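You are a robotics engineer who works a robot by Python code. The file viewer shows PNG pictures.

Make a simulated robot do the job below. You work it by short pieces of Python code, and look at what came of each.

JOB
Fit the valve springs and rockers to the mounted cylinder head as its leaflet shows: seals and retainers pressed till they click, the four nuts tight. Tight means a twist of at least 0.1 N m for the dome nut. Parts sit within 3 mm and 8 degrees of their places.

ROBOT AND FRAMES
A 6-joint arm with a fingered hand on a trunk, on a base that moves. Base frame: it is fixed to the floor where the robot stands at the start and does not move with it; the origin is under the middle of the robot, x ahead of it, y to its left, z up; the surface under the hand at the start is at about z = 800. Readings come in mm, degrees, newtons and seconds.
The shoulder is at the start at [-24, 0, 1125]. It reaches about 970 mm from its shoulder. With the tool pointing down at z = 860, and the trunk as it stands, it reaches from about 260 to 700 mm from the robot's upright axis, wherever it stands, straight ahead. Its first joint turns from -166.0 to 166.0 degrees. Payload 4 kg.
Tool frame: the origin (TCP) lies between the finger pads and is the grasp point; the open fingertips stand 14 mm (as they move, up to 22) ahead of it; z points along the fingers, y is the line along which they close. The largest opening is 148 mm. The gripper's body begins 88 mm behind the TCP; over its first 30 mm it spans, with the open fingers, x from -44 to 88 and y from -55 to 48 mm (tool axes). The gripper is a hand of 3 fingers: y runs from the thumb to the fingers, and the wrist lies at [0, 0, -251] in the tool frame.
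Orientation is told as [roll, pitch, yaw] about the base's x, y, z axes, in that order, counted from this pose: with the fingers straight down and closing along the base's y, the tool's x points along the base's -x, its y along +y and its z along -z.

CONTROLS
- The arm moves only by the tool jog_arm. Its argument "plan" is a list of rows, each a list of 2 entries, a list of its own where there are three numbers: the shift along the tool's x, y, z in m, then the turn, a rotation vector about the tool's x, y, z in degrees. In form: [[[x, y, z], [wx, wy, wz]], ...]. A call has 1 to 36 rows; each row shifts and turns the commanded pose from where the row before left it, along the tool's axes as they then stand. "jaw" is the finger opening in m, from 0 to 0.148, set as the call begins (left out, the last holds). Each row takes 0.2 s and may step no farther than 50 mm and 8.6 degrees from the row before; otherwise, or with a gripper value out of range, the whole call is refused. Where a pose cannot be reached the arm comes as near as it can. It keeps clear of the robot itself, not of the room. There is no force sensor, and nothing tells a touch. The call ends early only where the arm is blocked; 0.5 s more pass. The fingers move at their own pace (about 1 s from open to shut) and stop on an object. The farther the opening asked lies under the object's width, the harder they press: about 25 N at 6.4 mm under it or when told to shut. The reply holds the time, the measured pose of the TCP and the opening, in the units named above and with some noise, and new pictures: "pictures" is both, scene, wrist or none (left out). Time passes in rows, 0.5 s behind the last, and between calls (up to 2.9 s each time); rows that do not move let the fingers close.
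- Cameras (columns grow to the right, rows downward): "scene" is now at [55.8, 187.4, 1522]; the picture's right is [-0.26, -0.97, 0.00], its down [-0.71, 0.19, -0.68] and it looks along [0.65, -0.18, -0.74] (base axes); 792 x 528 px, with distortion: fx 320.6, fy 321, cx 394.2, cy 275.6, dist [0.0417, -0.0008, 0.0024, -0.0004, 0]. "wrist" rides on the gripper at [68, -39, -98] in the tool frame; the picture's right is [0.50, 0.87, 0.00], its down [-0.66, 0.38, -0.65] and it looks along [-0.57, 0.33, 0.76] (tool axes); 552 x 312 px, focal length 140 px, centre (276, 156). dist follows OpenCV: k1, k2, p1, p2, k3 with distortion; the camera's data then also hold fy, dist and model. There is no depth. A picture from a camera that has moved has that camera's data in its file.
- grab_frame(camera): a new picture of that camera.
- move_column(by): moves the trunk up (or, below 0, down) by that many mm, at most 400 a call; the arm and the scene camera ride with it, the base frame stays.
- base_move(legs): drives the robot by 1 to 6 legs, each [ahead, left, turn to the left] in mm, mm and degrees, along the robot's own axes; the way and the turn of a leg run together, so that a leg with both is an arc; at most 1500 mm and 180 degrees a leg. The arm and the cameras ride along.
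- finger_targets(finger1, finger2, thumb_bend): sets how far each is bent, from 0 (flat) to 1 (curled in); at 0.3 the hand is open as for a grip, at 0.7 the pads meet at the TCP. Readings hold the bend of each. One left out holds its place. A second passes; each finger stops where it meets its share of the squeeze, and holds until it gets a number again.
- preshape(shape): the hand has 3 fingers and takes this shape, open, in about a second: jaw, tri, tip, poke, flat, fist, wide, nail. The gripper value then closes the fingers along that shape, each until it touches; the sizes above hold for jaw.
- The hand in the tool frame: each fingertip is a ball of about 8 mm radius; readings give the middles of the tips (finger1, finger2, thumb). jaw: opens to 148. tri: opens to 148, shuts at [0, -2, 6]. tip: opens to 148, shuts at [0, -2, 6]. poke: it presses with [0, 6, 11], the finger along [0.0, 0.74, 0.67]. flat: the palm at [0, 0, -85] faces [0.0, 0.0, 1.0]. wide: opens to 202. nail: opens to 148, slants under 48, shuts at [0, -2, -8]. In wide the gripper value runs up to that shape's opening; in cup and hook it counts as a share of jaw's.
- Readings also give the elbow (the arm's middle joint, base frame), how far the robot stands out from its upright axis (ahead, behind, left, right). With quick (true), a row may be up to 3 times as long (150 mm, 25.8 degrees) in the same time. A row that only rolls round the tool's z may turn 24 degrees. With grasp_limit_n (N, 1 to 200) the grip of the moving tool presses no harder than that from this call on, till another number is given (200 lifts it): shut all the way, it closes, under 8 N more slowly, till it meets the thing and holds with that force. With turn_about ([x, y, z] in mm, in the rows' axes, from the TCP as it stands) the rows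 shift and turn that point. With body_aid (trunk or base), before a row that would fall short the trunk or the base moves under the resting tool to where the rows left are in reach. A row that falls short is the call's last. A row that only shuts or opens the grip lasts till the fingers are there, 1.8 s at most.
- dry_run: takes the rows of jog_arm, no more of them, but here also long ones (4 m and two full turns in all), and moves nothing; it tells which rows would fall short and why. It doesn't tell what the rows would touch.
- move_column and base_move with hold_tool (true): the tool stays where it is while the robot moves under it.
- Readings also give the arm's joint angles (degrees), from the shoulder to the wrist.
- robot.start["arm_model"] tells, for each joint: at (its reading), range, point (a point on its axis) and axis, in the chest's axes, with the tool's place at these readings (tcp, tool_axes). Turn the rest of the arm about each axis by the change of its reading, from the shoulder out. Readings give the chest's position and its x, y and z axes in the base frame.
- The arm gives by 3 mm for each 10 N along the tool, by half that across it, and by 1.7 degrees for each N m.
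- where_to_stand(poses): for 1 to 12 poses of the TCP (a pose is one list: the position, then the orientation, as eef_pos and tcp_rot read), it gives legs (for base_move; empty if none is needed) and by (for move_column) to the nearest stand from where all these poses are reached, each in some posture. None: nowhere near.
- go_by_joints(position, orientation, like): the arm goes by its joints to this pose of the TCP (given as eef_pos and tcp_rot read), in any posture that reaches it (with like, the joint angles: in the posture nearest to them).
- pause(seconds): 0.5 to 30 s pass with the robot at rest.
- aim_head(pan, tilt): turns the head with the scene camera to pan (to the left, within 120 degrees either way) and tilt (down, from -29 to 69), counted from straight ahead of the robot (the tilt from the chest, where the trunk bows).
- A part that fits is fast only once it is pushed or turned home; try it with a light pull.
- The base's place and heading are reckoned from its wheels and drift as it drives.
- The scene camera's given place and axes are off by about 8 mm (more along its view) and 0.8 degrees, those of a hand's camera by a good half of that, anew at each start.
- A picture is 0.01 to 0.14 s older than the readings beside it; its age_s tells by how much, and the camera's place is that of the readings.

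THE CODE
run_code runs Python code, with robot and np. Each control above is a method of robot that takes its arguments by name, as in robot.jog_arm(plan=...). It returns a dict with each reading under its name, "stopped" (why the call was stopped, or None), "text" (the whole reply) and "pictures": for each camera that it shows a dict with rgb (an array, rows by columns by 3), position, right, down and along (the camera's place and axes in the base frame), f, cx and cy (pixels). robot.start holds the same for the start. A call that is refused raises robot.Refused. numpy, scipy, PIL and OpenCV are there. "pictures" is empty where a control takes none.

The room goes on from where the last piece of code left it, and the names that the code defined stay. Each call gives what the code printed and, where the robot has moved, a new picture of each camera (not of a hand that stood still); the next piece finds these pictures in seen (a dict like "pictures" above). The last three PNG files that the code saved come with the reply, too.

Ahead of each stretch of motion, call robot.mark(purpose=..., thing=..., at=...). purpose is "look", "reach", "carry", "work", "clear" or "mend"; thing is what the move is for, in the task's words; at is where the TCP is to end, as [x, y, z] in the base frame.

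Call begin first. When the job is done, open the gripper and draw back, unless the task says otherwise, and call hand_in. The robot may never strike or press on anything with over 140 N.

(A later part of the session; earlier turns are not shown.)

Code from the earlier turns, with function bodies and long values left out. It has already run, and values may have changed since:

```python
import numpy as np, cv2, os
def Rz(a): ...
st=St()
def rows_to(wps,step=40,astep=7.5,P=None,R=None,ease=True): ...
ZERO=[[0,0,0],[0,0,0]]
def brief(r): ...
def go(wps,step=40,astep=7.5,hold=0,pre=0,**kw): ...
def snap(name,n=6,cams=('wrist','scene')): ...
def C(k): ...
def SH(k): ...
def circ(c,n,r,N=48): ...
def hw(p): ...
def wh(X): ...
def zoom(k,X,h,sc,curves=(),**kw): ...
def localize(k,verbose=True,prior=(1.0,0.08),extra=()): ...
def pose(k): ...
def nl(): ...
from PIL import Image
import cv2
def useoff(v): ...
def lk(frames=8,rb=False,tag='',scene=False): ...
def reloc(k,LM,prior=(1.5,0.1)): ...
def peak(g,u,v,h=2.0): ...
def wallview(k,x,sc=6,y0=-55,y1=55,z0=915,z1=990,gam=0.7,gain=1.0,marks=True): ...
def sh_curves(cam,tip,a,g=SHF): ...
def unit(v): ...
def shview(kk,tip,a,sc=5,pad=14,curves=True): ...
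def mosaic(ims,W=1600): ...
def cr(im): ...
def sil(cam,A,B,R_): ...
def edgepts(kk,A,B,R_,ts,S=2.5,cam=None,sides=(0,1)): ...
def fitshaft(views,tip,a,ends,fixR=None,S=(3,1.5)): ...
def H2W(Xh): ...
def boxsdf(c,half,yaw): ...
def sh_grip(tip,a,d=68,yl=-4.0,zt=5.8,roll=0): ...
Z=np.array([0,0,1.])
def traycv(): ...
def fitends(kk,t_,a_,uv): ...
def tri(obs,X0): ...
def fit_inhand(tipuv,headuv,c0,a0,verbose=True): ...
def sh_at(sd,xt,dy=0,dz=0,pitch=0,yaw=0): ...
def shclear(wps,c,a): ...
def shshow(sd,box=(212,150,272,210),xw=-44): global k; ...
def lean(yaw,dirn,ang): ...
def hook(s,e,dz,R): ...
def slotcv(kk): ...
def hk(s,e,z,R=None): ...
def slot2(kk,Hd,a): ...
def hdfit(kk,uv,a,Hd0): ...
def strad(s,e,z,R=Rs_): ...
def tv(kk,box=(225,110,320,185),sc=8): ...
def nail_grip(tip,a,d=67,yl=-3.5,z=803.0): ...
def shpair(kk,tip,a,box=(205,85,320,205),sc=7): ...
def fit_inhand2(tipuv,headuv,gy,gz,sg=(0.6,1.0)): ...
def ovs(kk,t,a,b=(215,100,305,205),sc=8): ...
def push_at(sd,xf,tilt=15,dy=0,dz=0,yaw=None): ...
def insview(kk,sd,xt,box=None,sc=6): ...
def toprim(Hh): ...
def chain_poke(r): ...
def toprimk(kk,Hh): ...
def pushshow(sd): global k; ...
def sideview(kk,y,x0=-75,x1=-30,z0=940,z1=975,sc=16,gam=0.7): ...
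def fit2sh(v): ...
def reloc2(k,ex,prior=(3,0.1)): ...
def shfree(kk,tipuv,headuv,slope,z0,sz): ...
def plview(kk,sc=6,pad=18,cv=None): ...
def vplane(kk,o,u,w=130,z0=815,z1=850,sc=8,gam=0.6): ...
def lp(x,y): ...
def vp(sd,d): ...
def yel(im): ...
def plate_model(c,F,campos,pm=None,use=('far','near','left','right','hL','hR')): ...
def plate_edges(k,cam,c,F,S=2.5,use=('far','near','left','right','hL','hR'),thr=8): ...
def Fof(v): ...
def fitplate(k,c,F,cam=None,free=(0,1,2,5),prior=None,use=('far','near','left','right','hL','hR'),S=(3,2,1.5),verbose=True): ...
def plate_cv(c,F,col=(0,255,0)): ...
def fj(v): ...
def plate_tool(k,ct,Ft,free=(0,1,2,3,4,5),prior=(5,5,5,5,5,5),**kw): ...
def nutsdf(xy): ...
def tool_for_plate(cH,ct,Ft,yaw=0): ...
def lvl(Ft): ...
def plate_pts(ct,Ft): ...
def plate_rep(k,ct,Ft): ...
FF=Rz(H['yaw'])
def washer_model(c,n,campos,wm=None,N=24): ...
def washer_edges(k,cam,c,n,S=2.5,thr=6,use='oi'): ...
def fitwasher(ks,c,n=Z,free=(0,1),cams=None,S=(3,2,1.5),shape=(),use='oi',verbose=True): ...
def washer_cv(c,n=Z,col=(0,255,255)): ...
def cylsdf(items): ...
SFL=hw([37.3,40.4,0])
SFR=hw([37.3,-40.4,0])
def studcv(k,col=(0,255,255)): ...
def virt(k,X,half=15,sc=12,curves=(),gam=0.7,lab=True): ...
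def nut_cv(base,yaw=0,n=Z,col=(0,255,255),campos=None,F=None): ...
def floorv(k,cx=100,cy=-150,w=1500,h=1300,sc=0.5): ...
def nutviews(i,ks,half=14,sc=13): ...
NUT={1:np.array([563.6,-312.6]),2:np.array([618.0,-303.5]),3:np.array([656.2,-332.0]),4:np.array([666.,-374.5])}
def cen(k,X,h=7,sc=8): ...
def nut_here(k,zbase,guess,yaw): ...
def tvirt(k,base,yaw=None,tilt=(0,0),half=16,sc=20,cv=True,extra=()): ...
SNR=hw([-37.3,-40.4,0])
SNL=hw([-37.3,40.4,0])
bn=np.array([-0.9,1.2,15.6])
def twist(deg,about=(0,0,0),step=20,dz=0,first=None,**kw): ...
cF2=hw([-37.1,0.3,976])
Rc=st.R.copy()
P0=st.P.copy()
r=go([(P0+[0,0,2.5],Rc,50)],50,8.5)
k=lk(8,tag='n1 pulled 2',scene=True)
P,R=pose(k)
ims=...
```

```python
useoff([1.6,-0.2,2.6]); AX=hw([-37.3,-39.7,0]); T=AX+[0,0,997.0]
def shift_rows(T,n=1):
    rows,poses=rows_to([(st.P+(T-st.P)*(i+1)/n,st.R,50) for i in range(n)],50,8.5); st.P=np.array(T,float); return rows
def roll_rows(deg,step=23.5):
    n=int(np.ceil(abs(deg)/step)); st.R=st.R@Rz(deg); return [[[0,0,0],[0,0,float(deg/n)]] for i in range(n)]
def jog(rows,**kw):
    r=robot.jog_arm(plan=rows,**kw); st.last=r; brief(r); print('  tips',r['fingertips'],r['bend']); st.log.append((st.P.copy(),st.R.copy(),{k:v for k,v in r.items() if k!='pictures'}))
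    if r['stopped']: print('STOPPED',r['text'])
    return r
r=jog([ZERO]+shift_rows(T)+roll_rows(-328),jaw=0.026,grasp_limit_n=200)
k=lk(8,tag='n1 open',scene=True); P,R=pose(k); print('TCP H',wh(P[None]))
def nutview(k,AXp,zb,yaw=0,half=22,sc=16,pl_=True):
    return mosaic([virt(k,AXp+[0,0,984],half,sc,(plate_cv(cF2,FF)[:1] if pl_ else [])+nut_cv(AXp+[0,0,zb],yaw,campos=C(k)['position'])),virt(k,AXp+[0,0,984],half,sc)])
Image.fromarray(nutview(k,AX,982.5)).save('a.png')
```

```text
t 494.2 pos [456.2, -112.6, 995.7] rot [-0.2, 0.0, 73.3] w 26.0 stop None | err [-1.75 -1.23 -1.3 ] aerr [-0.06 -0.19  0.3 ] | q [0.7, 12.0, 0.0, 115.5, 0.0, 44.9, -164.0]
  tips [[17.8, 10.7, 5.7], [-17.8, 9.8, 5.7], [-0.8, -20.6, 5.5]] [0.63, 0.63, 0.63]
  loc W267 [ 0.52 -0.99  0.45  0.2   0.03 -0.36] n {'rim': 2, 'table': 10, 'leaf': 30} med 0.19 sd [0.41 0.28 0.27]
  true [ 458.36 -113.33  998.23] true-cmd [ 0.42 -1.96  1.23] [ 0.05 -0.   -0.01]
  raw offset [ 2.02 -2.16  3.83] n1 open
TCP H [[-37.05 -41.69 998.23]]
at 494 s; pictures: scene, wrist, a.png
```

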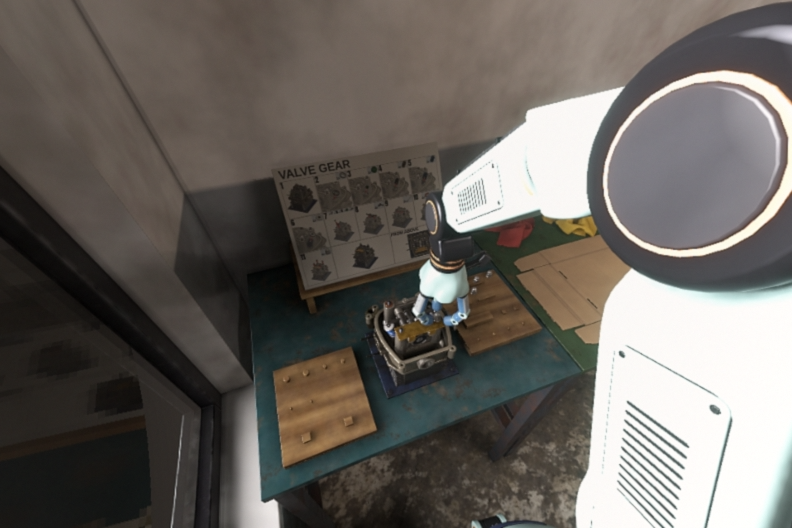

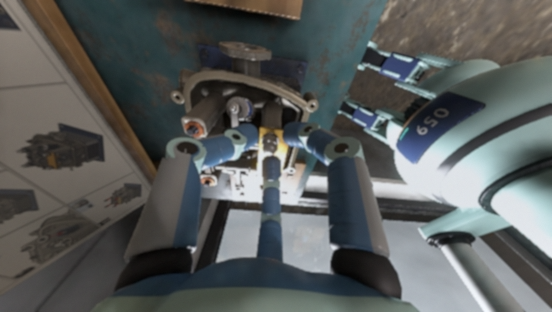

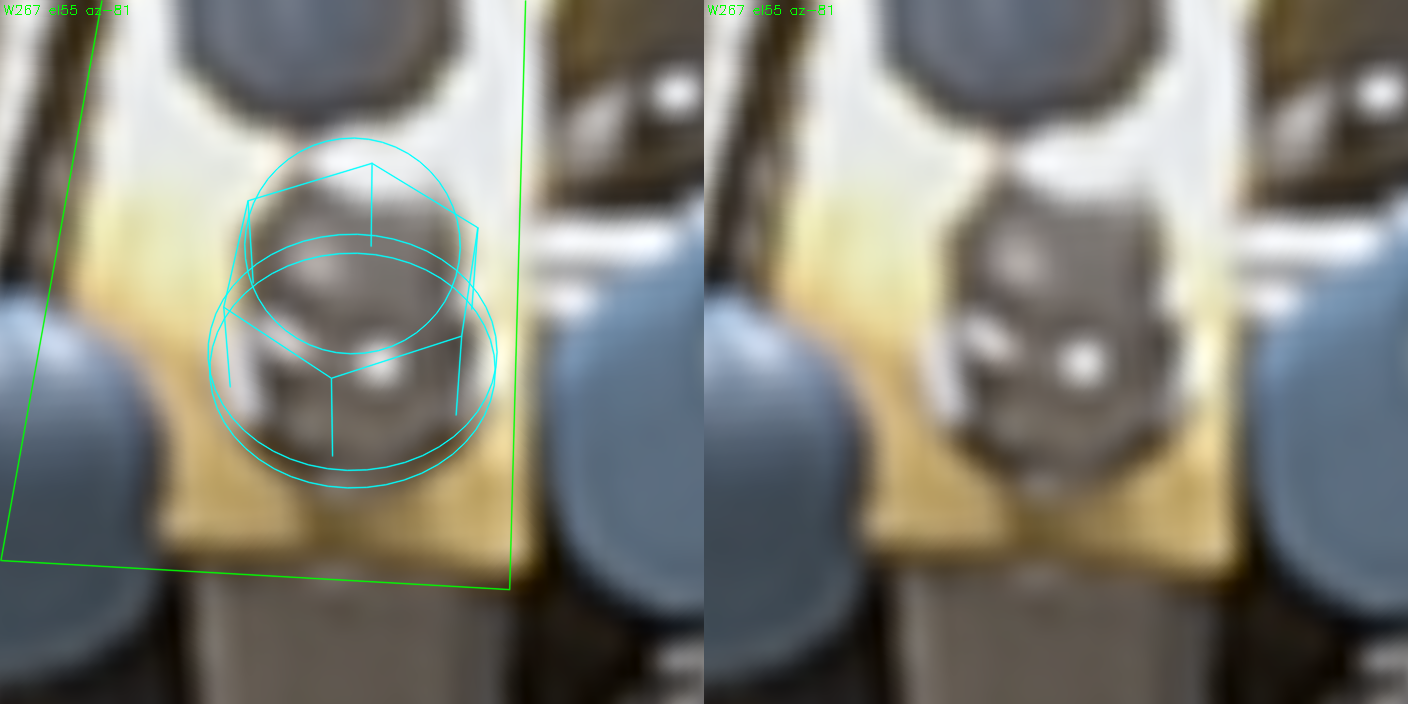

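```python
useoff([2.0,-2.0,3.6])
r=jog(shift_rows(AX+[0,0,996.6]))
r=jog([ZERO]+roll_rows(328),jaw=0.0,grasp_limit_n=12)
k0=lk(4,tag='n1 stroke 2 end'); P,R=pose(k0); print('TCP H',wh(P[None]))
r=jog([ZERO]+roll_rows(-328),jaw=0.026,grasp_limit_n=200)
k=lk(8,tag='n1 open 2',scene=True); P,R=pose(k); print('TCP H',wh(P[None]))
Image.fromarray(mosaic([nutview(k,AX,981.3,6+32),nutview(k0,AX,981.3,6+32)])).save('a.png')
```

```text
t 494.7 pos [455.9, -111.2, 997.5] rot [-0.2, 0.1, 73.2] w 26.0 stop None | err [-2.05  0.17  0.9 ] aerr [-0.15 -0.16  0.2 ] | q [0.5, 12.0, 0.0, 115.7, -0.1, 44.7, -163.4]
  tips [[17.8, 10.7, 5.7], [-17.8, 9.8, 5.7], [-0.8, -20.6, 5.5]] [0.63, 0.63, 0.63]
t 498.6 pos [456.2, -112.5, 994.2] rot [0.0, 0.2, 104.9] w 11.7 stop None | err [-1.75 -1.13 -2.4 ] aerr [-0.19 -0.05 -0.1 ] | q [0.6, 12.2, 0.0, 115.7, 0.0, 44.5, 164.6]
  tips [[10.2, 6.9, 6.1], [-9.6, 6.9, 5.3], [0.8, -12.5, 4.4]] [0.68, 0.68, 0.66]
  loc W268 [ 0.72 -0.58 -0.25  0.01 -0.05  0.04] n {'rim': 1, 'table': 19} med 0.41 sd [0.49 0.47 0.55]
  true [ 459.88 -111.45  994.7 ] true-cmd [ 1.94 -0.07 -1.9 ] [ 0.06 -0.14 -0.07]
  raw offset [ 3.94 -2.07  1.7 ] n1 stroke 2 end
TCP H [[-35.38 -39.94 994.7 ]]
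t 502.7 pos [455.4, -109.4, 994.9] rot [-0.5, -0.2, 73.4] w 27.4 stop None | err [-2.55  1.97 -1.7 ] aerr [ 0.05 -0.54  0.4 ] | q [0.6, 11.8, 0.0, 116.3, 0.2, 44.0, -164.0]
  tips [[18.8, 9.7, 6.6], [-18.1, 10.1, 6.0], [-0.7, -21.3, 5.1]] [0.63, 0.63, 0.62]
  loc W269 [-0.28 -0.68 -0.21 -0.02  0.02 -0.02] n {'rim': 2, 'table': 9} med 0.43 sd [0.47 0.42 0.75]
  true [ 454.98 -109.43  994.9 ] true-cmd [-2.97  1.94 -1.7 ] [ 0.08 -0.4   0.33]
  raw offset [-0.97 -0.06  1.9 ] n1 open 2
TCP H [[-40.09 -37.51 994.9 ]]
at 503 s; pictures: scene, wrist, a.png
```

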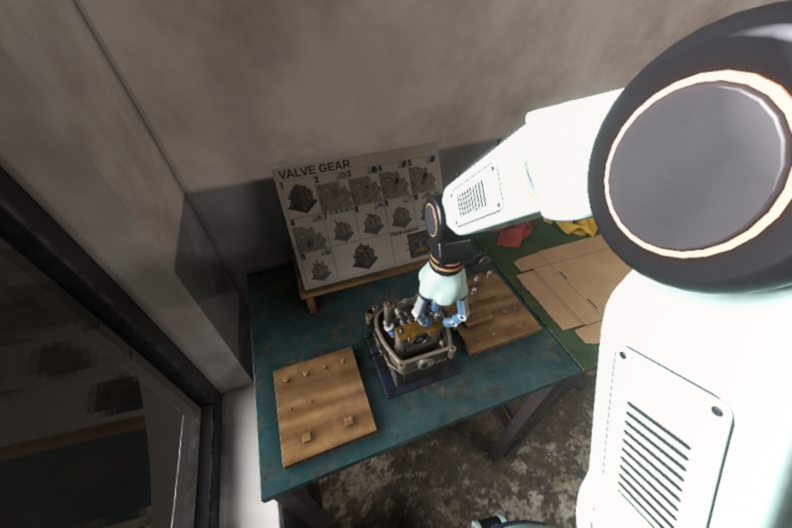

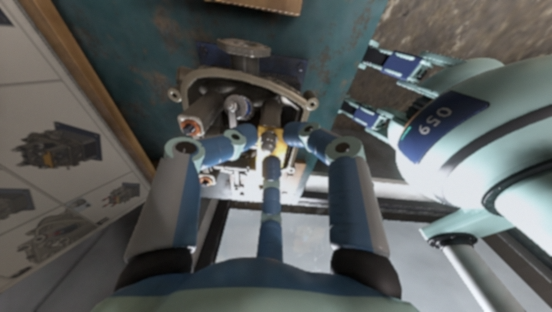

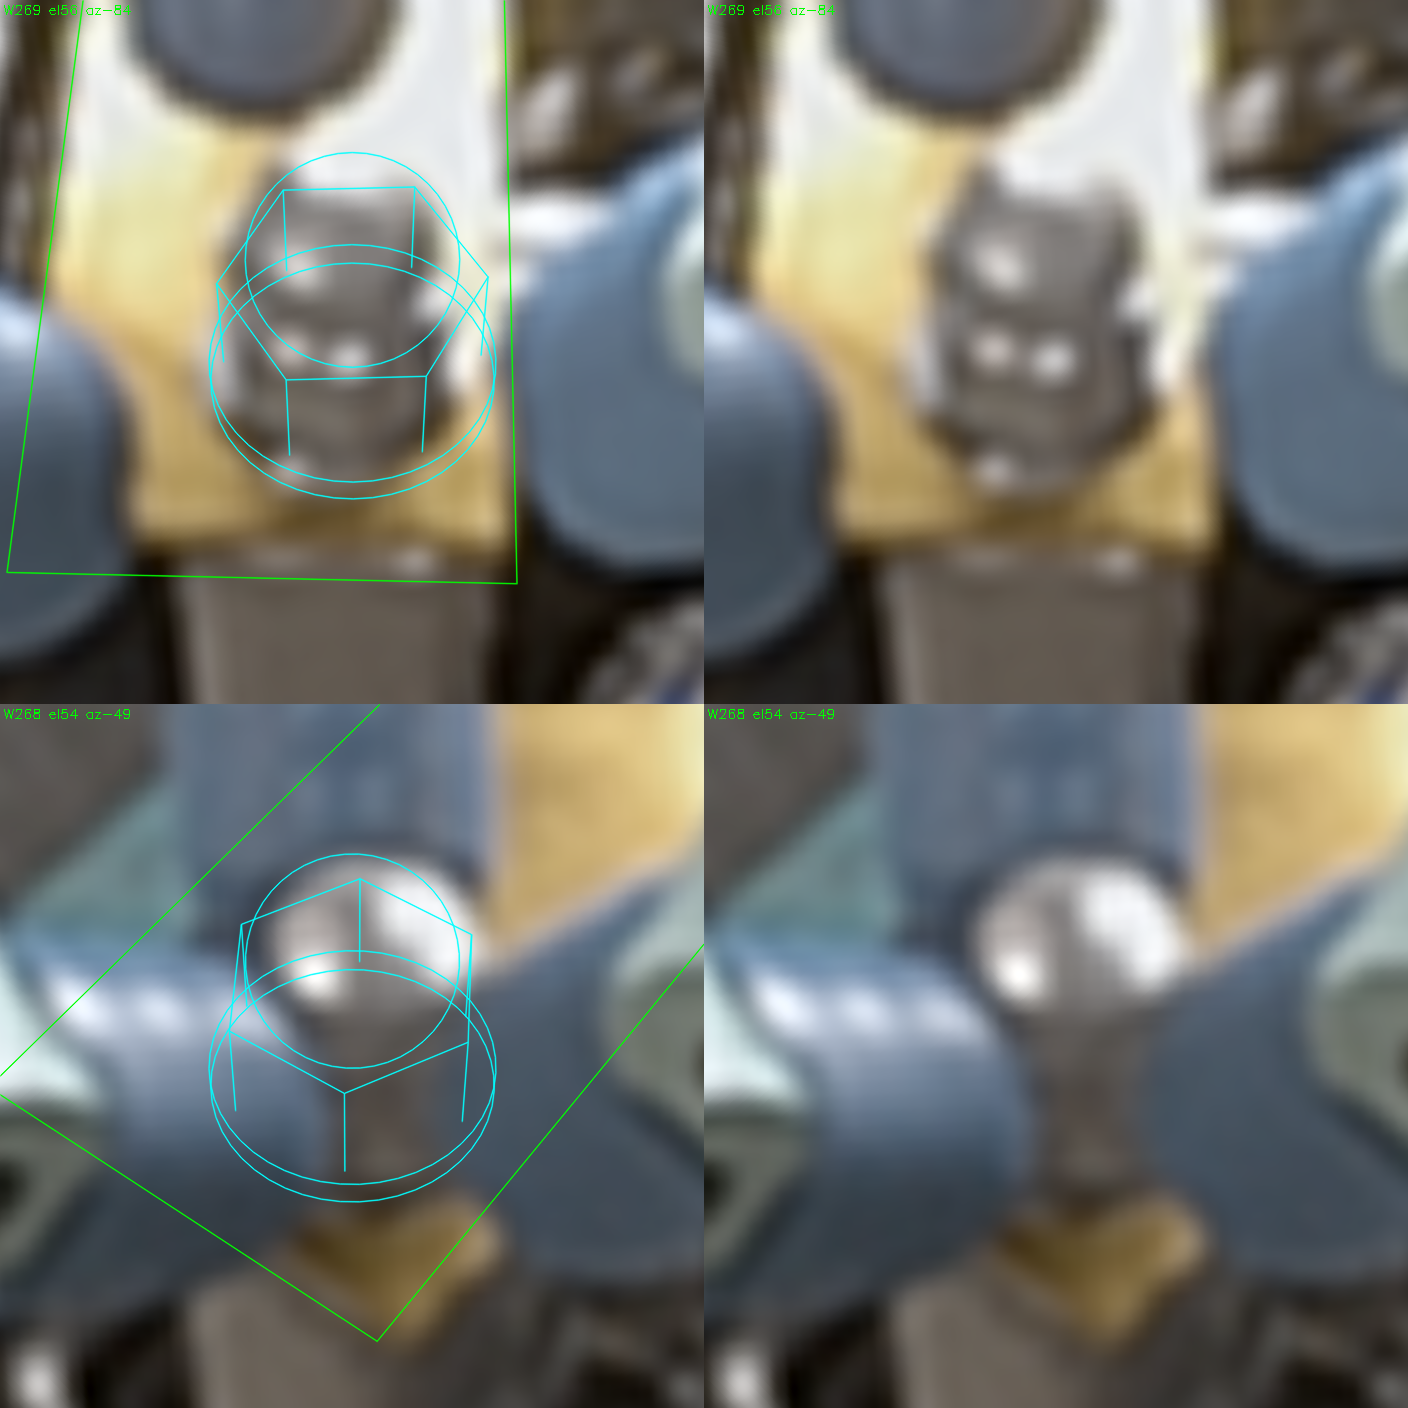

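```python
LMN=[('W267',hw([37.3,-40.4,977]),10),('W267',hw([0,-58,968]),9),('W267',hw([0,-100,915]),14),('W267',hw([-37.3,-53,974]),7),('W267',hw([37.3,40.4,977]),10)]
P,R=reloc('W269',LMN,prior=(2.5,0.15)); print('TCP H',wh(P[None]))
def gap_view(ks,AXp,half=16,sc=14):
    return mosaic([virt(kk,AXp+[0,0,982],half,sc,[(circ(AXp+[0,0,z],Z,9),col) for z,col in((976,(255,0,0)),(982.5,(0,255,255)))]) for kk in ks])
Image.fromarray(gap_view(['W267','W269'],AX,18,20)).save('a.png')
```

```text
loc W269 [ 0.81 -2.68  0.08  0.21  0.15 -0.39] n {'rim': 3, 'table': 9, 'x': 1, 'leaf': 30} med 0.15 sd [0.46 0.32 0.29]
  true [ 456.34 -110.98  995.51] true-cmd [-1.6   0.4  -1.09] raw [ 0.4  -1.6   2.51]
TCP H [[-38.87 -39.17 995.51]]
at 503 s; pictures: a.png
```

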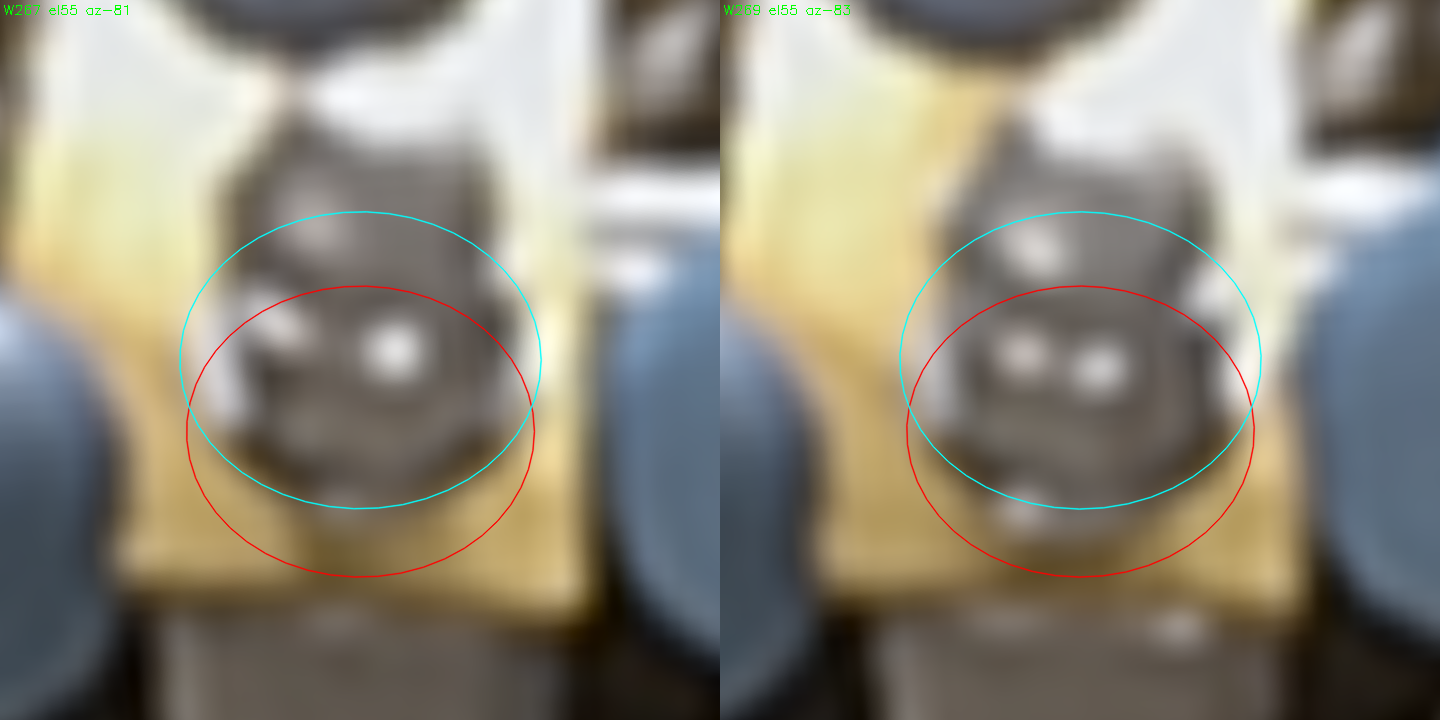

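```python
def lk2(frames=6,tag='',scene=False,LM=None,prior=(2.5,0.2)):
    n=nl(); snap(n,frames,cams=('wrist','scene') if scene else ('wrist',)); k='W%d'%n
    if LM: reloc(k,LM,prior)
    else:
        localize(k,False,prior); localize(k,True,prior); P,R=pose(k); st.Pt,st.Rt=P,R; print('  true',P,'raw',P-(st.P-st.off))
    print('  TCP H',wh(st.Pt[None])[0],tag); return k
def twistinfo(r):
    t=np.array(r['fingertips']); c=t[:,:2].mean(0); a=np.degrees(np.arctan2(t[:,1]-c[1],t[:,0]-c[0])); d=(a-np.array([30,150,-90])+180)%360-180
    print('  lag deg',d.round(1),'mean',d.mean().round(1),'r',np.hypot(*(t[:,:2]-c).T).round(1),'c',c.round(1),'z',t[:,2])
useoff([0.6,-1.6,2.6])
r=jog(shift_rows(AX+[0,0,994.3]))
r=jog([ZERO]+roll_rows(140),jaw=0.0,grasp_limit_n=25); twistinfo(r)
r=jog(roll_rows(70)); twistinfo(r)
k=lk2(4,'n1 stroke 3 at 210')
Image.fromarray(gap_view([k],AX,22,18)).save('a.png')
```

```text
t 503.3 pos [457.2, -111.2, 994.2] rot [-0.5, -0.2, 73.3] w 27.4 stop None | err [-0.75  0.17 -0.1 ] aerr [ 0.05 -0.54  0.3 ] | q [0.7, 12.1, 0.0, 115.9, 0.3, 43.9, -163.9]
  tips [[18.8, 9.7, 6.6], [-18.1, 10.1, 6.0], [-0.7, -21.3, 5.1]] [0.63, 0.63, 0.62]
t 505.6 pos [457.9, -111.4, 992.3] rot [0.2, 0.0, -67.1] w 15.0 stop None | err [-0.05 -0.03 -2.  ] aerr [ 0.08 -0.18 -0.1 ] | q [0.6, 12.5, 0.0, 115.6, 0.0, 44.2, -23.4]
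  tips [[10.3, 4.6, 4.2], [-9.1, 6.1, 4.9], [-0.2, -12.9, 4.6]] [0.69, 0.69, 0.66]
  lag deg [-1.8 -5.9 -2.5] mean -3.4 r [11.3 11.6 12.2] c [ 0.3 -0.7] z [4.2 4.9 4.6]
t 506.7 pos [458.6, -110.2, 991.7] rot [0.1, 0.0, -137.0] w 14.1 stop None | err [ 0.65  1.17 -2.6 ] aerr [-0.07 -0.07 -0.  ] | q [0.4, 12.5, 0.0, 115.6, 0.0, 44.1, 46.7]
  tips [[5.9, 10.2, 3.1], [-14.4, -1.5, 5.0], [0.3, -12.8, 3.9]] [0.7, 0.69, 0.66]
  lag deg [23.3 30.7 14.9] mean 22.9 r [14.4 11.7 11.8] c [-2.7 -1.4] z [3.1 5.  3.9]
  loc W270 [-0.97  0.41 -0.13  0.02  0.05  0.1 ] n {'rim': 1, 'leaf': 1} med 0.05 sd [0.96 0.65 0.72]
  true [ 458.06 -108.84  991.68] raw [ 0.72  0.93 -0.02]
  TCP H [-36.97 -37.19 991.68] n1 stroke 3 at 210
at 507 s; pictures: scene, wrist, a.png
```

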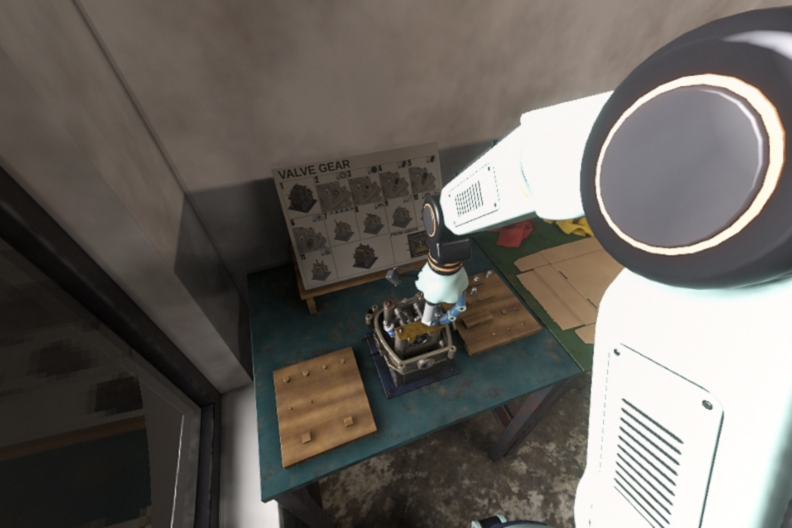

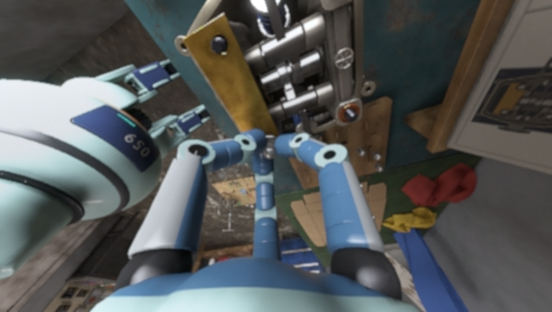

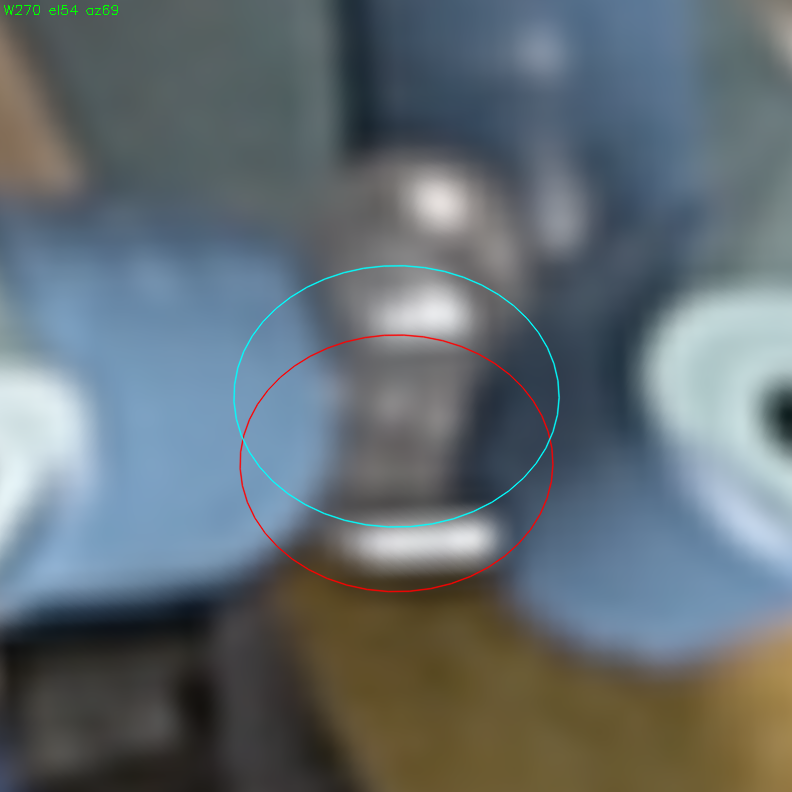

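```python
import inspect
for P_,R_,r_ in st.log[-10:]:
    print(P_.round(1), r_['time_s'], r_['eef_pos'], r_['tcp_rot'], r_['grip_width'], r_['fingertips'], r_['bend'])
k=lk2(6,LM=LMN)
Image.fromarray(mosaic([cv2.resize(SH(k).astype(np.uint8),None,fx=2,fy=2,interpolation=cv2.INTER_CUBIC)])).save('a.png')
Image.fromarray(nutview(k,AX,976.5,0)).save('b.png')
print(AX, SNL,SNR,SFL,SFR)
```

```text
[ 459.6 -113.1  993.4] 488.6 [457.6, -111.6, 996.0] [0.1, 0.1, 105.1] 11.1 [[9.7, 5.9, 4.4], [-11.4, 6.9, 5.1], [0.4, -12.9, 4.8]] [0.68, 0.68, 0.67]
[ 459.6 -113.1  998.9] 489.3 [457.7, -111.9, 996.7] [0.2, 0.1, 105.0] 10.7 [[10.1, 5.5, 5.6], [-11.4, 6.9, 5.1], [0.4, -12.9, 4.8]] [0.68, 0.68, 0.67]
[ 459.6 -113.1 1001.4] 489.9 [459.0, -112.4, 1000.9] [0.2, 0.1, 105.0] 10.0 [[10.1, 5.5, 5.6], [-9.8, 5.5, 5.1], [0.1, -10.2, 4.6]] [0.67, 0.68, 0.67]
[ 457.9 -111.4  997. ] 494.2 [456.2, -112.6, 995.7] [-0.2, 0.0, 73.3] 26.0 [[17.8, 10.7, 5.7], [-17.8, 9.8, 5.7], [-0.8, -20.6, 5.5]] [0.63, 0.63, 0.63]
[ 457.9 -111.4  996.6] 494.7 [455.9, -111.2, 997.5] [-0.2, 0.1, 73.2] 26.0 [[17.8, 10.7, 5.7], [-17.8, 9.8, 5.7], [-0.8, -20.6, 5.5]] [0.63, 0.63, 0.63]
[ 457.9 -111.4  996.6] 498.6 [456.2, -112.5, 994.2] [0.0, 0.2, 104.9] 11.7 [[10.2, 6.9, 6.1], [-9.6, 6.9, 5.3], [0.8, -12.5, 4.4]] [0.68, 0.68, 0.66]
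[ 457.9 -111.4  996.6] 502.7 [455.4, -109.4, 994.9] [-0.5, -0.2, 73.4] 27.4 [[18.8, 9.7, 6.6], [-18.1, 10.1, 6.0], [-0.7, -21.3, 5.1]] [0.63, 0.63, 0.62]
[ 457.9 -111.4  994.3] 503.3 [457.2, -111.2, 994.2] [-0.5, -0.2, 73.3] 27.4 [[18.8, 9.7, 6.6], [-18.1, 10.1, 6.0], [-0.7, -21.3, 5.1]] [0.63, 0.63, 0.62]
[ 457.9 -111.4  994.3] 505.6 [457.9, -111.4, 992.3] [0.2, 0.0, -67.1] 15.0 [[10.3, 4.6, 4.2], [-9.1, 6.1, 4.9], [-0.2, -12.9, 4.6]] [0.69, 0.69, 0.66]
[ 457.9 -111.4  994.3] 506.7 [458.6, -110.2, 991.7] [0.1, 0.0, -137.0] 14.1 [[5.9, 10.2, 3.1], [-14.4, -1.5, 5.0], [0.3, -12.8, 3.9]] [0.7, 0.69, 0.66]
  loc W271 [-0.97  0.41 -0.13  0.02  0.05  0.1 ] n {'rim': 1, 'leaf': 1} med 0.05 sd [0.96 0.65 0.72]
  true [ 458.06 -108.84  991.68] true-cmd [ 0.11  2.53 -2.62] raw [ 0.71  0.93 -0.02]
  TCP H [-36.97 -37.19 991.68] 
[ 457.95 -111.37    0.  ] [451.21 -31.56   0.  ] [ 458.   -112.07    0.  ] [525.54 -25.28   0.  ] [ 532.34 -105.8     0.  ]
at 507 s; pictures: a.png, b.png
```

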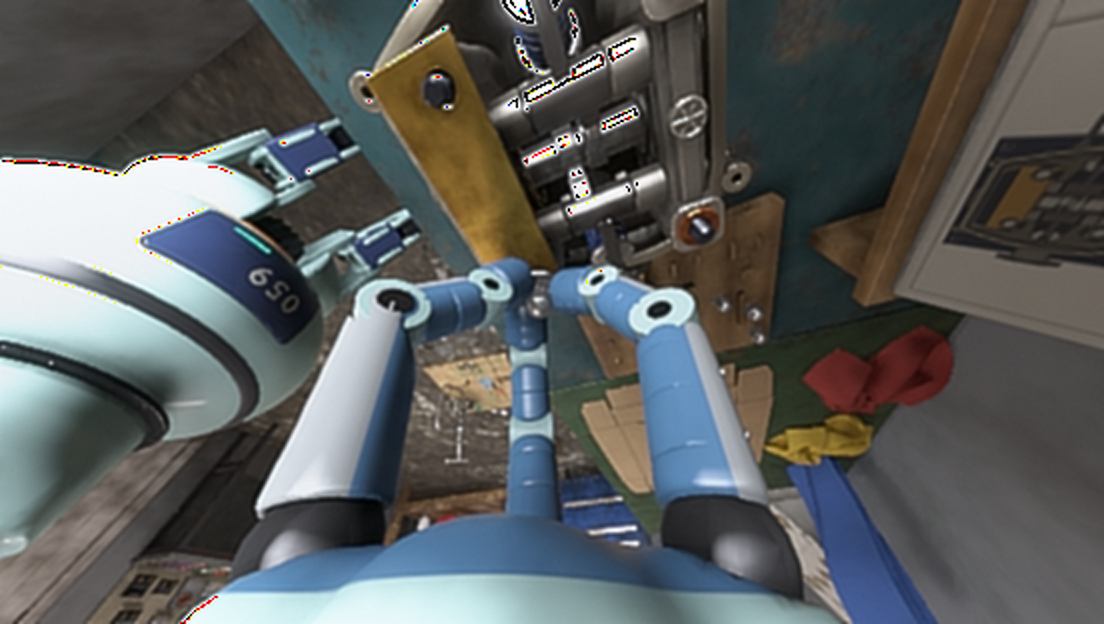

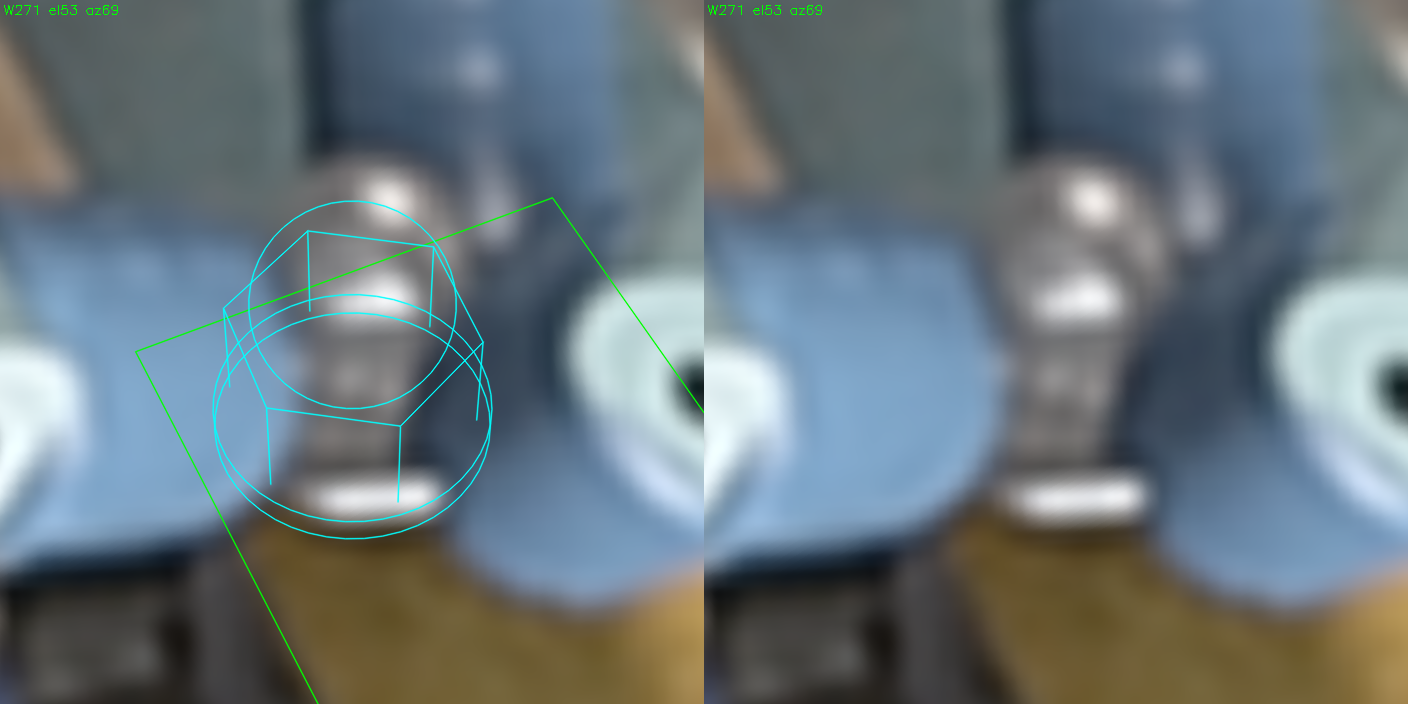

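```python
robot.mark(purpose='work',thing='dome nut 1',at=[float(x) for x in st.P-st.off])
r=jog(roll_rows(35,12),grasp_limit_n=25); twistinfo(r)
k=lk2(6,LM=LMN)
Image.fromarray(nutview(k,AX,978,0)).save('b.png')
```

```text
t 507.8 pos [459.5, -106.9, 996.3] rot [0.1, 0.1, -171.8] w 11.9 stop None | err [1.55 4.47 2.  ] aerr [-0.08 -0.11  0.2 ] | q [0.3, 12.4, 0.0, 115.3, 0.1, 44.6, 81.5]
  tips [[7.8, -8.8, -1.1], [10.7, 5.4, -5.8], [-0.4, -7.1, 2.1]] [0.74, 0.78, 0.67]
  lag deg [-101.6  -87.7  -60.8] mean -83.3 r [ 5.6 10.   7.4] c [ 6.  -3.5] z [-1.1 -5.8  2.1]
  loc W272 [-0.39 -0.93 -1.07  0.07  0.06 -0.02] n {'rim': 1, 'table': 3} med 0.17 sd [0.55 0.5  1.72]
  true [ 459.55 -105.87  994.05] true-cmd [ 1.61  5.5  -0.25] raw [2.21 3.9  2.35]
  TCP H [-35.23 -34.35 994.05]
at 508 s; pictures: scene, wrist, b.png
```

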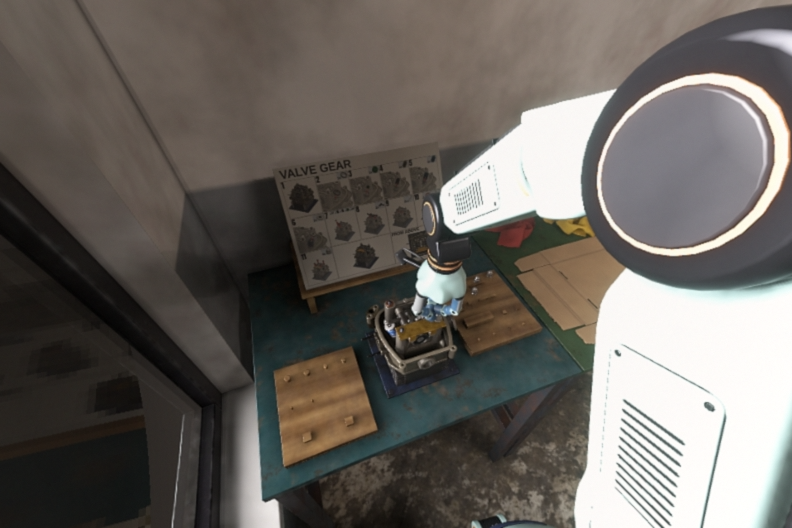

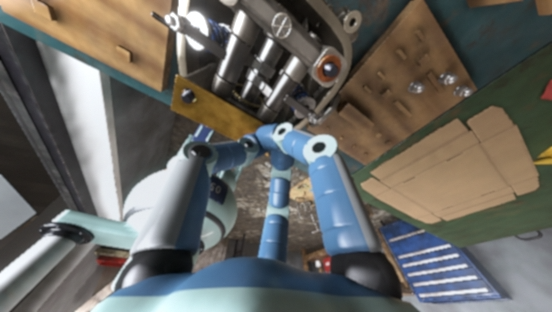

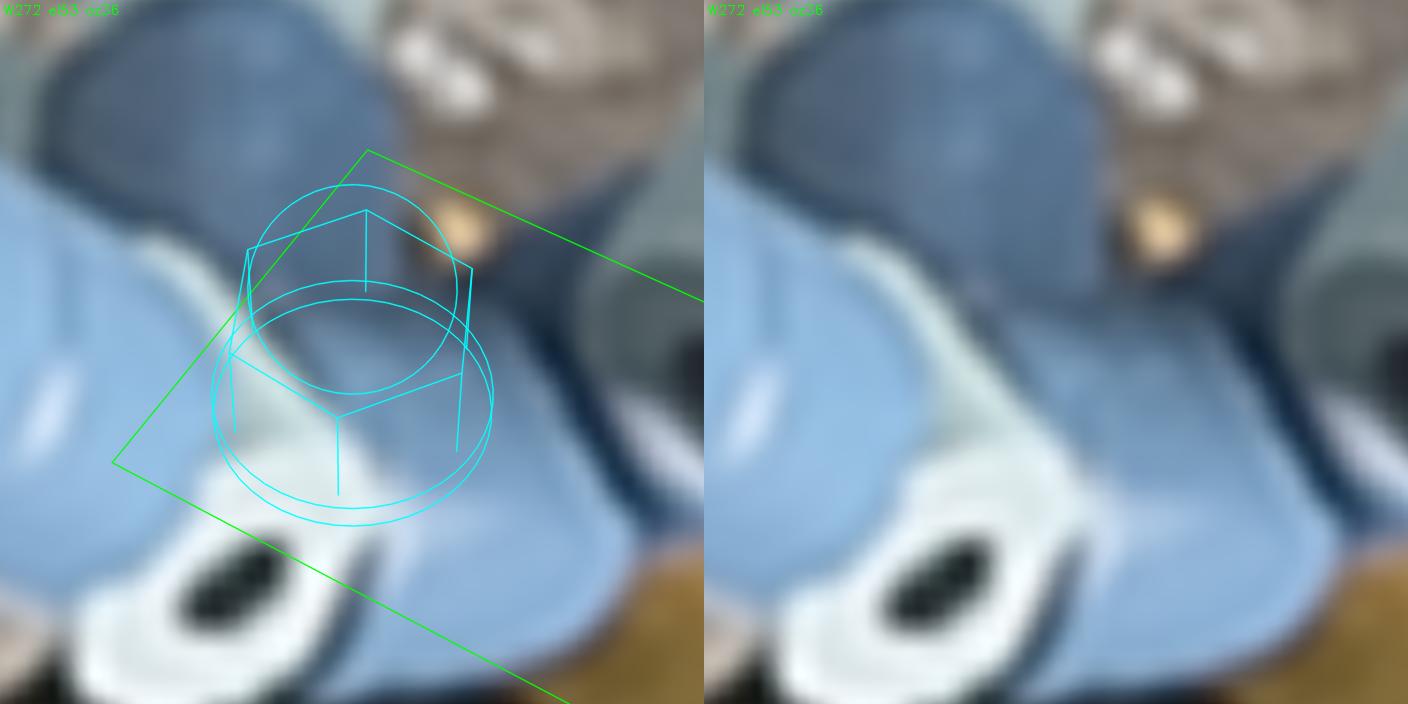

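```python
g=robot.grab_frame(camera='wrist')
print({k:v for k,v in g.items() if k not in ('pictures',)})
print({k:v for k,v in g['pictures']['wrist'].items() if k!='rgb'})
ys=[]
for i in range(12):
    g=robot.grab_frame(camera='wrist'); p=g['pictures']['wrist']; ys.append(np.degrees(np.arctan2(p['right'][1],p['right'][0])))
print(np.round(ys,3),np.std(ys))
```

```text
{'stopped': None, 'text': 'taken', 'taken': ''}
{'position': array([ 521.3,  -57.5, 1092.5]), 'right': array([ 0.62, -0.79,  0.  ]), 'down': array([-0.6 , -0.47,  0.65]), 'along': array([-0.51, -0.41, -0.76]), 'f': 140.1, 'cx': 276.0, 'cy': 156.0, 'age_s': 0.105}
[-51.82 -51.82 -51.82 -51.82 -51.82 -51.82 -51.82 -51.82 -51.82 -51.82 -51.82 -51.82] 0.0
at 508 s; pictures: none, as the robot has not moved
```

```python
robot.mark(purpose='mend',thing='dome nut 1',at=[458,-111,1004])
rows=shift_rows(AX+[0,0,1001])+shift_rows(AX+[0,0,1006])
r=jog(rows)
r=jog([ZERO]+roll_rows(-82),jaw=0.026,grasp_limit_n=200)
k=lk2(8,LM=LMN)
Image.fromarray(nutview(k,AX,978,0)).save('b.png')
```

```text
t 508.7 pos [460.9, -111.1, 1005.8] rot [0.0, 0.4, -171.8] w 2.9 stop None | err [ 2.95  0.27 -0.2 ] aerr [ 0.06 -0.4   0.2 ] | q [0.6, 11.1, 0.0, 114.8, 0.1, 46.1, 81.4]
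  tips [[8.6, -2.4, 4.4], [3.5, 7.8, 3.2], [0.0, -8.1, 3.6]] [0.71, 0.73, 0.68]
t 510.8 pos [458.4, -112.3, 1006.6] rot [0.1, 0.1, -89.8] w 26.9 stop None | err [ 0.45 -0.93  0.6 ] aerr [ 0.1 -0.1  0.2] | q [0.6, 11.1, 0.0, 114.9, 0.0, 46.2, -0.7]
  tips [[17.7, 9.9, 6.5], [-18.4, 9.8, 4.6], [0.0, -21.2, 5.5]] [0.63, 0.63, 0.63]
  loc W273 [-0.79 -1.2   0.11  0.11  0.12 -0.14] n {'rim': 2, 'table': 23, 'leaf': 38} med 0.17 sd [0.36 0.36 0.25]
  true [ 457.15 -110.66 1006.25] true-cmd [-0.8   0.71  0.25] raw [-0.2  -0.89  2.85]
  TCP H [ -38.04  -38.92 1006.25]
at 511 s; pictures: scene, wrist, b.png
```

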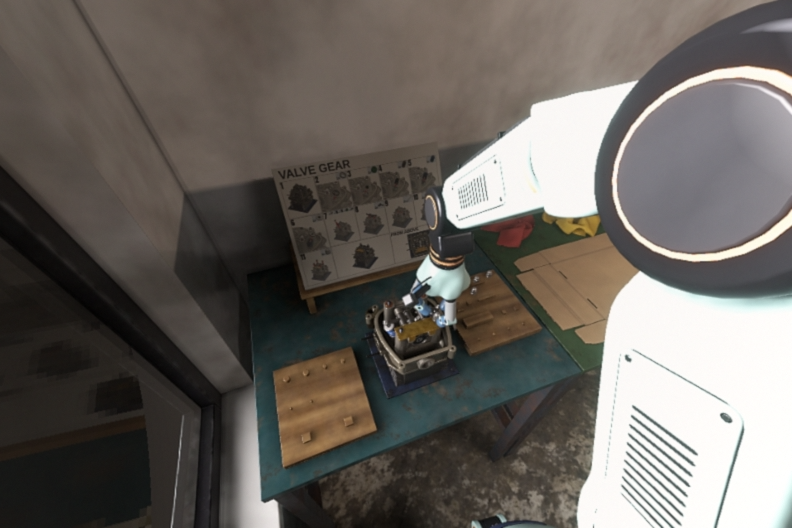

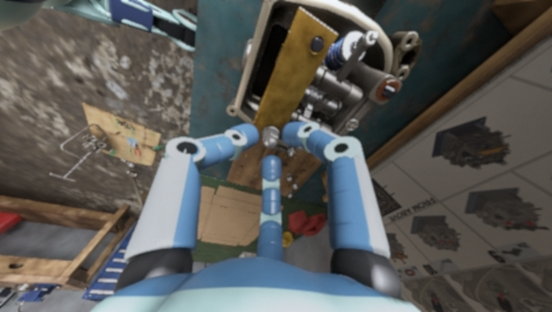

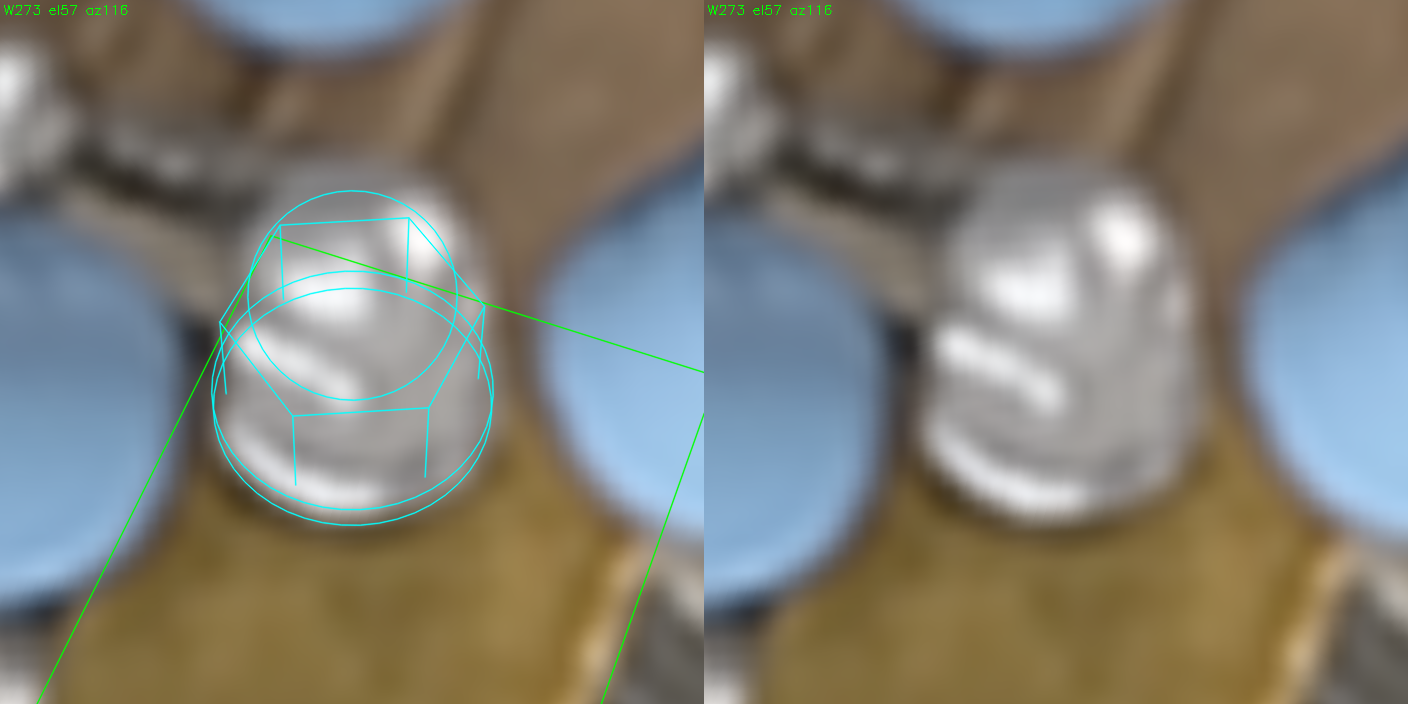

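```python
ang=np.radians([30,150,-90]); er=np.c_[np.cos(ang),np.sin(ang)]; et=np.c_[-np.sin(ang),np.cos(ang)]
def radlat(r):
    t=np.array(r['fingertips']); return (t[:,:2]*er).sum(1),(t[:,:2]*et).sum(1),t[:,2]
L_=[]
for P_,R_,r_ in st.log:
    if 'fingertips' in r_:
        a,b,c=radlat(r_); L_.append(np.r_[r_['time_s'],a,b,c])
        if np.abs(b).max()>2.5: print(r_['time_s'],r_['shape'],'rad',a.round(1),'lat',b.round(1),'z',c,r_['bend'])
L_=np.array(L_); print(L_[:,4:7].std(0),np.abs(L_[:,4:7]).max(0))
print(cF2,FF); print(NUT)
print(robot.start['text'][:3000] if 'text' in robot.start else robot.start.keys())
```

```text
37.0 tip rad [18.4 26.  24.9] lat [-1.4 -2.5  0.6] z [6.8 9.2 9. ] [0.64, 0.59, 0.63]
278.2 tip rad [ 3.5  3.9 15.1] lat [-3.7  2.4 -0.5] z [4.7 5.9 3.4] [0.72, 0.71, 0.64]
350.0 nail rad [10.3  5.9 15.3] lat [ 0.3 -3.8  0.5] z [-9.8 -8.8 -8.2] [0.74, 0.75, 0.59]
351.2 nail rad [ 9.5  5.9 15.3] lat [ 0.5 -3.8  0.5] z [-9.8 -8.8 -8.2] [0.74, 0.75, 0.59]
352.6 nail rad [ 9.5  5.9 15.3] lat [ 0.5 -3.8  0.5] z [-9.8 -8.8 -8.2] [0.74, 0.75, 0.59]
354.4 nail rad [ 9.5  5.9 15.3] lat [ 0.5 -3.8  0.5] z [-9.8 -8.8 -8.2] [0.74, 0.75, 0.59]
355.1 nail rad [ 9.5  5.9 15.3] lat [ 0.5 -3.8  0.5] z [-9.8 -8.8 -8.2] [0.74, 0.75, 0.59]
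356.0 nail rad [ 9.5  5.9 15.3] lat [ 0.5 -3.8  0.5] z [-9.8 -8.8 -8.2] [0.74, 0.75, 0.59]
357.0 nail rad [ 9.5  5.9 15.3] lat [ 0.5 -3.8  0.5] z [-9.8 -8.8 -8.2] [0.74, 0.75, 0.59]
423.6 tip rad [15.6 17.  29. ] lat [ 4.7 -4.7  0.1] z [0.6 0.  4.7] [0.68, 0.68, 0.57]
506.7 tip rad [10.2 11.7 12.8] lat [5.9 8.5 0.3] z [3.1 5.  3.9] [0.7, 0.69, 0.66]
507.8 tip rad [ 2.4 -6.6  7.1] lat [-11.5 -10.   -0.4] z [-1.1 -5.8  2.1] [0.74, 0.78, 0.67]
508.7 tip rad [6.2 0.9 8.1] lat [-6.4 -8.5 -0. ] z [4.4 3.2 3.6] [0.71, 0.73, 0.68]
[1.25 1.4  0.39] [11.52 10.03  1.1 ]
[454.78 -71.5  976.  ] [[ 1.   -0.08  0.  ]
 [ 0.08  1.    0.  ]
 [ 0.    0.    1.  ]]
{1: array([ 563.6, -312.6]), 2: array([ 618. , -303.5]), 3: array([ 656.2, -332. ]), 4: array([ 666. , -374.5])}
time_s: 0.0
eef_pos: [338.4, 66.4, 1132.7]
tcp_rot: [0.0, 0.0, 0.0]
grip_width: 147.8
shape: jaw
bend: [0.3, 0.3, 0.3]
fingertips: [[71.6, 41.4, 6.2], [-71.1, 40.4, 6.7], [0.5, -82.1, 6.5]]
joint angles: [-11.6, -6.8, 0.0, 115.3, -1.7, 64.1, -77.7]
elbow: [19.3, -0.5, 1501.2]
trunk travel left (down, up): [-275.0, 42.0]
robot x, y, heading: [-0.5, 4.7, 0.1]
stands out: [422.0, 278.0, 352.0, 260.0]
chest position: [-54.4, -0.5, 1129.7]
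chest axes: [[0.9912, 0.0, -0.1322], [0.0, 1.0, 0.0], [0.1322, 0.0, 0.9912]]
head pan, tilt: [-15.1, 47.3]
at 511 s; pictures: none, as the robot has not moved
```

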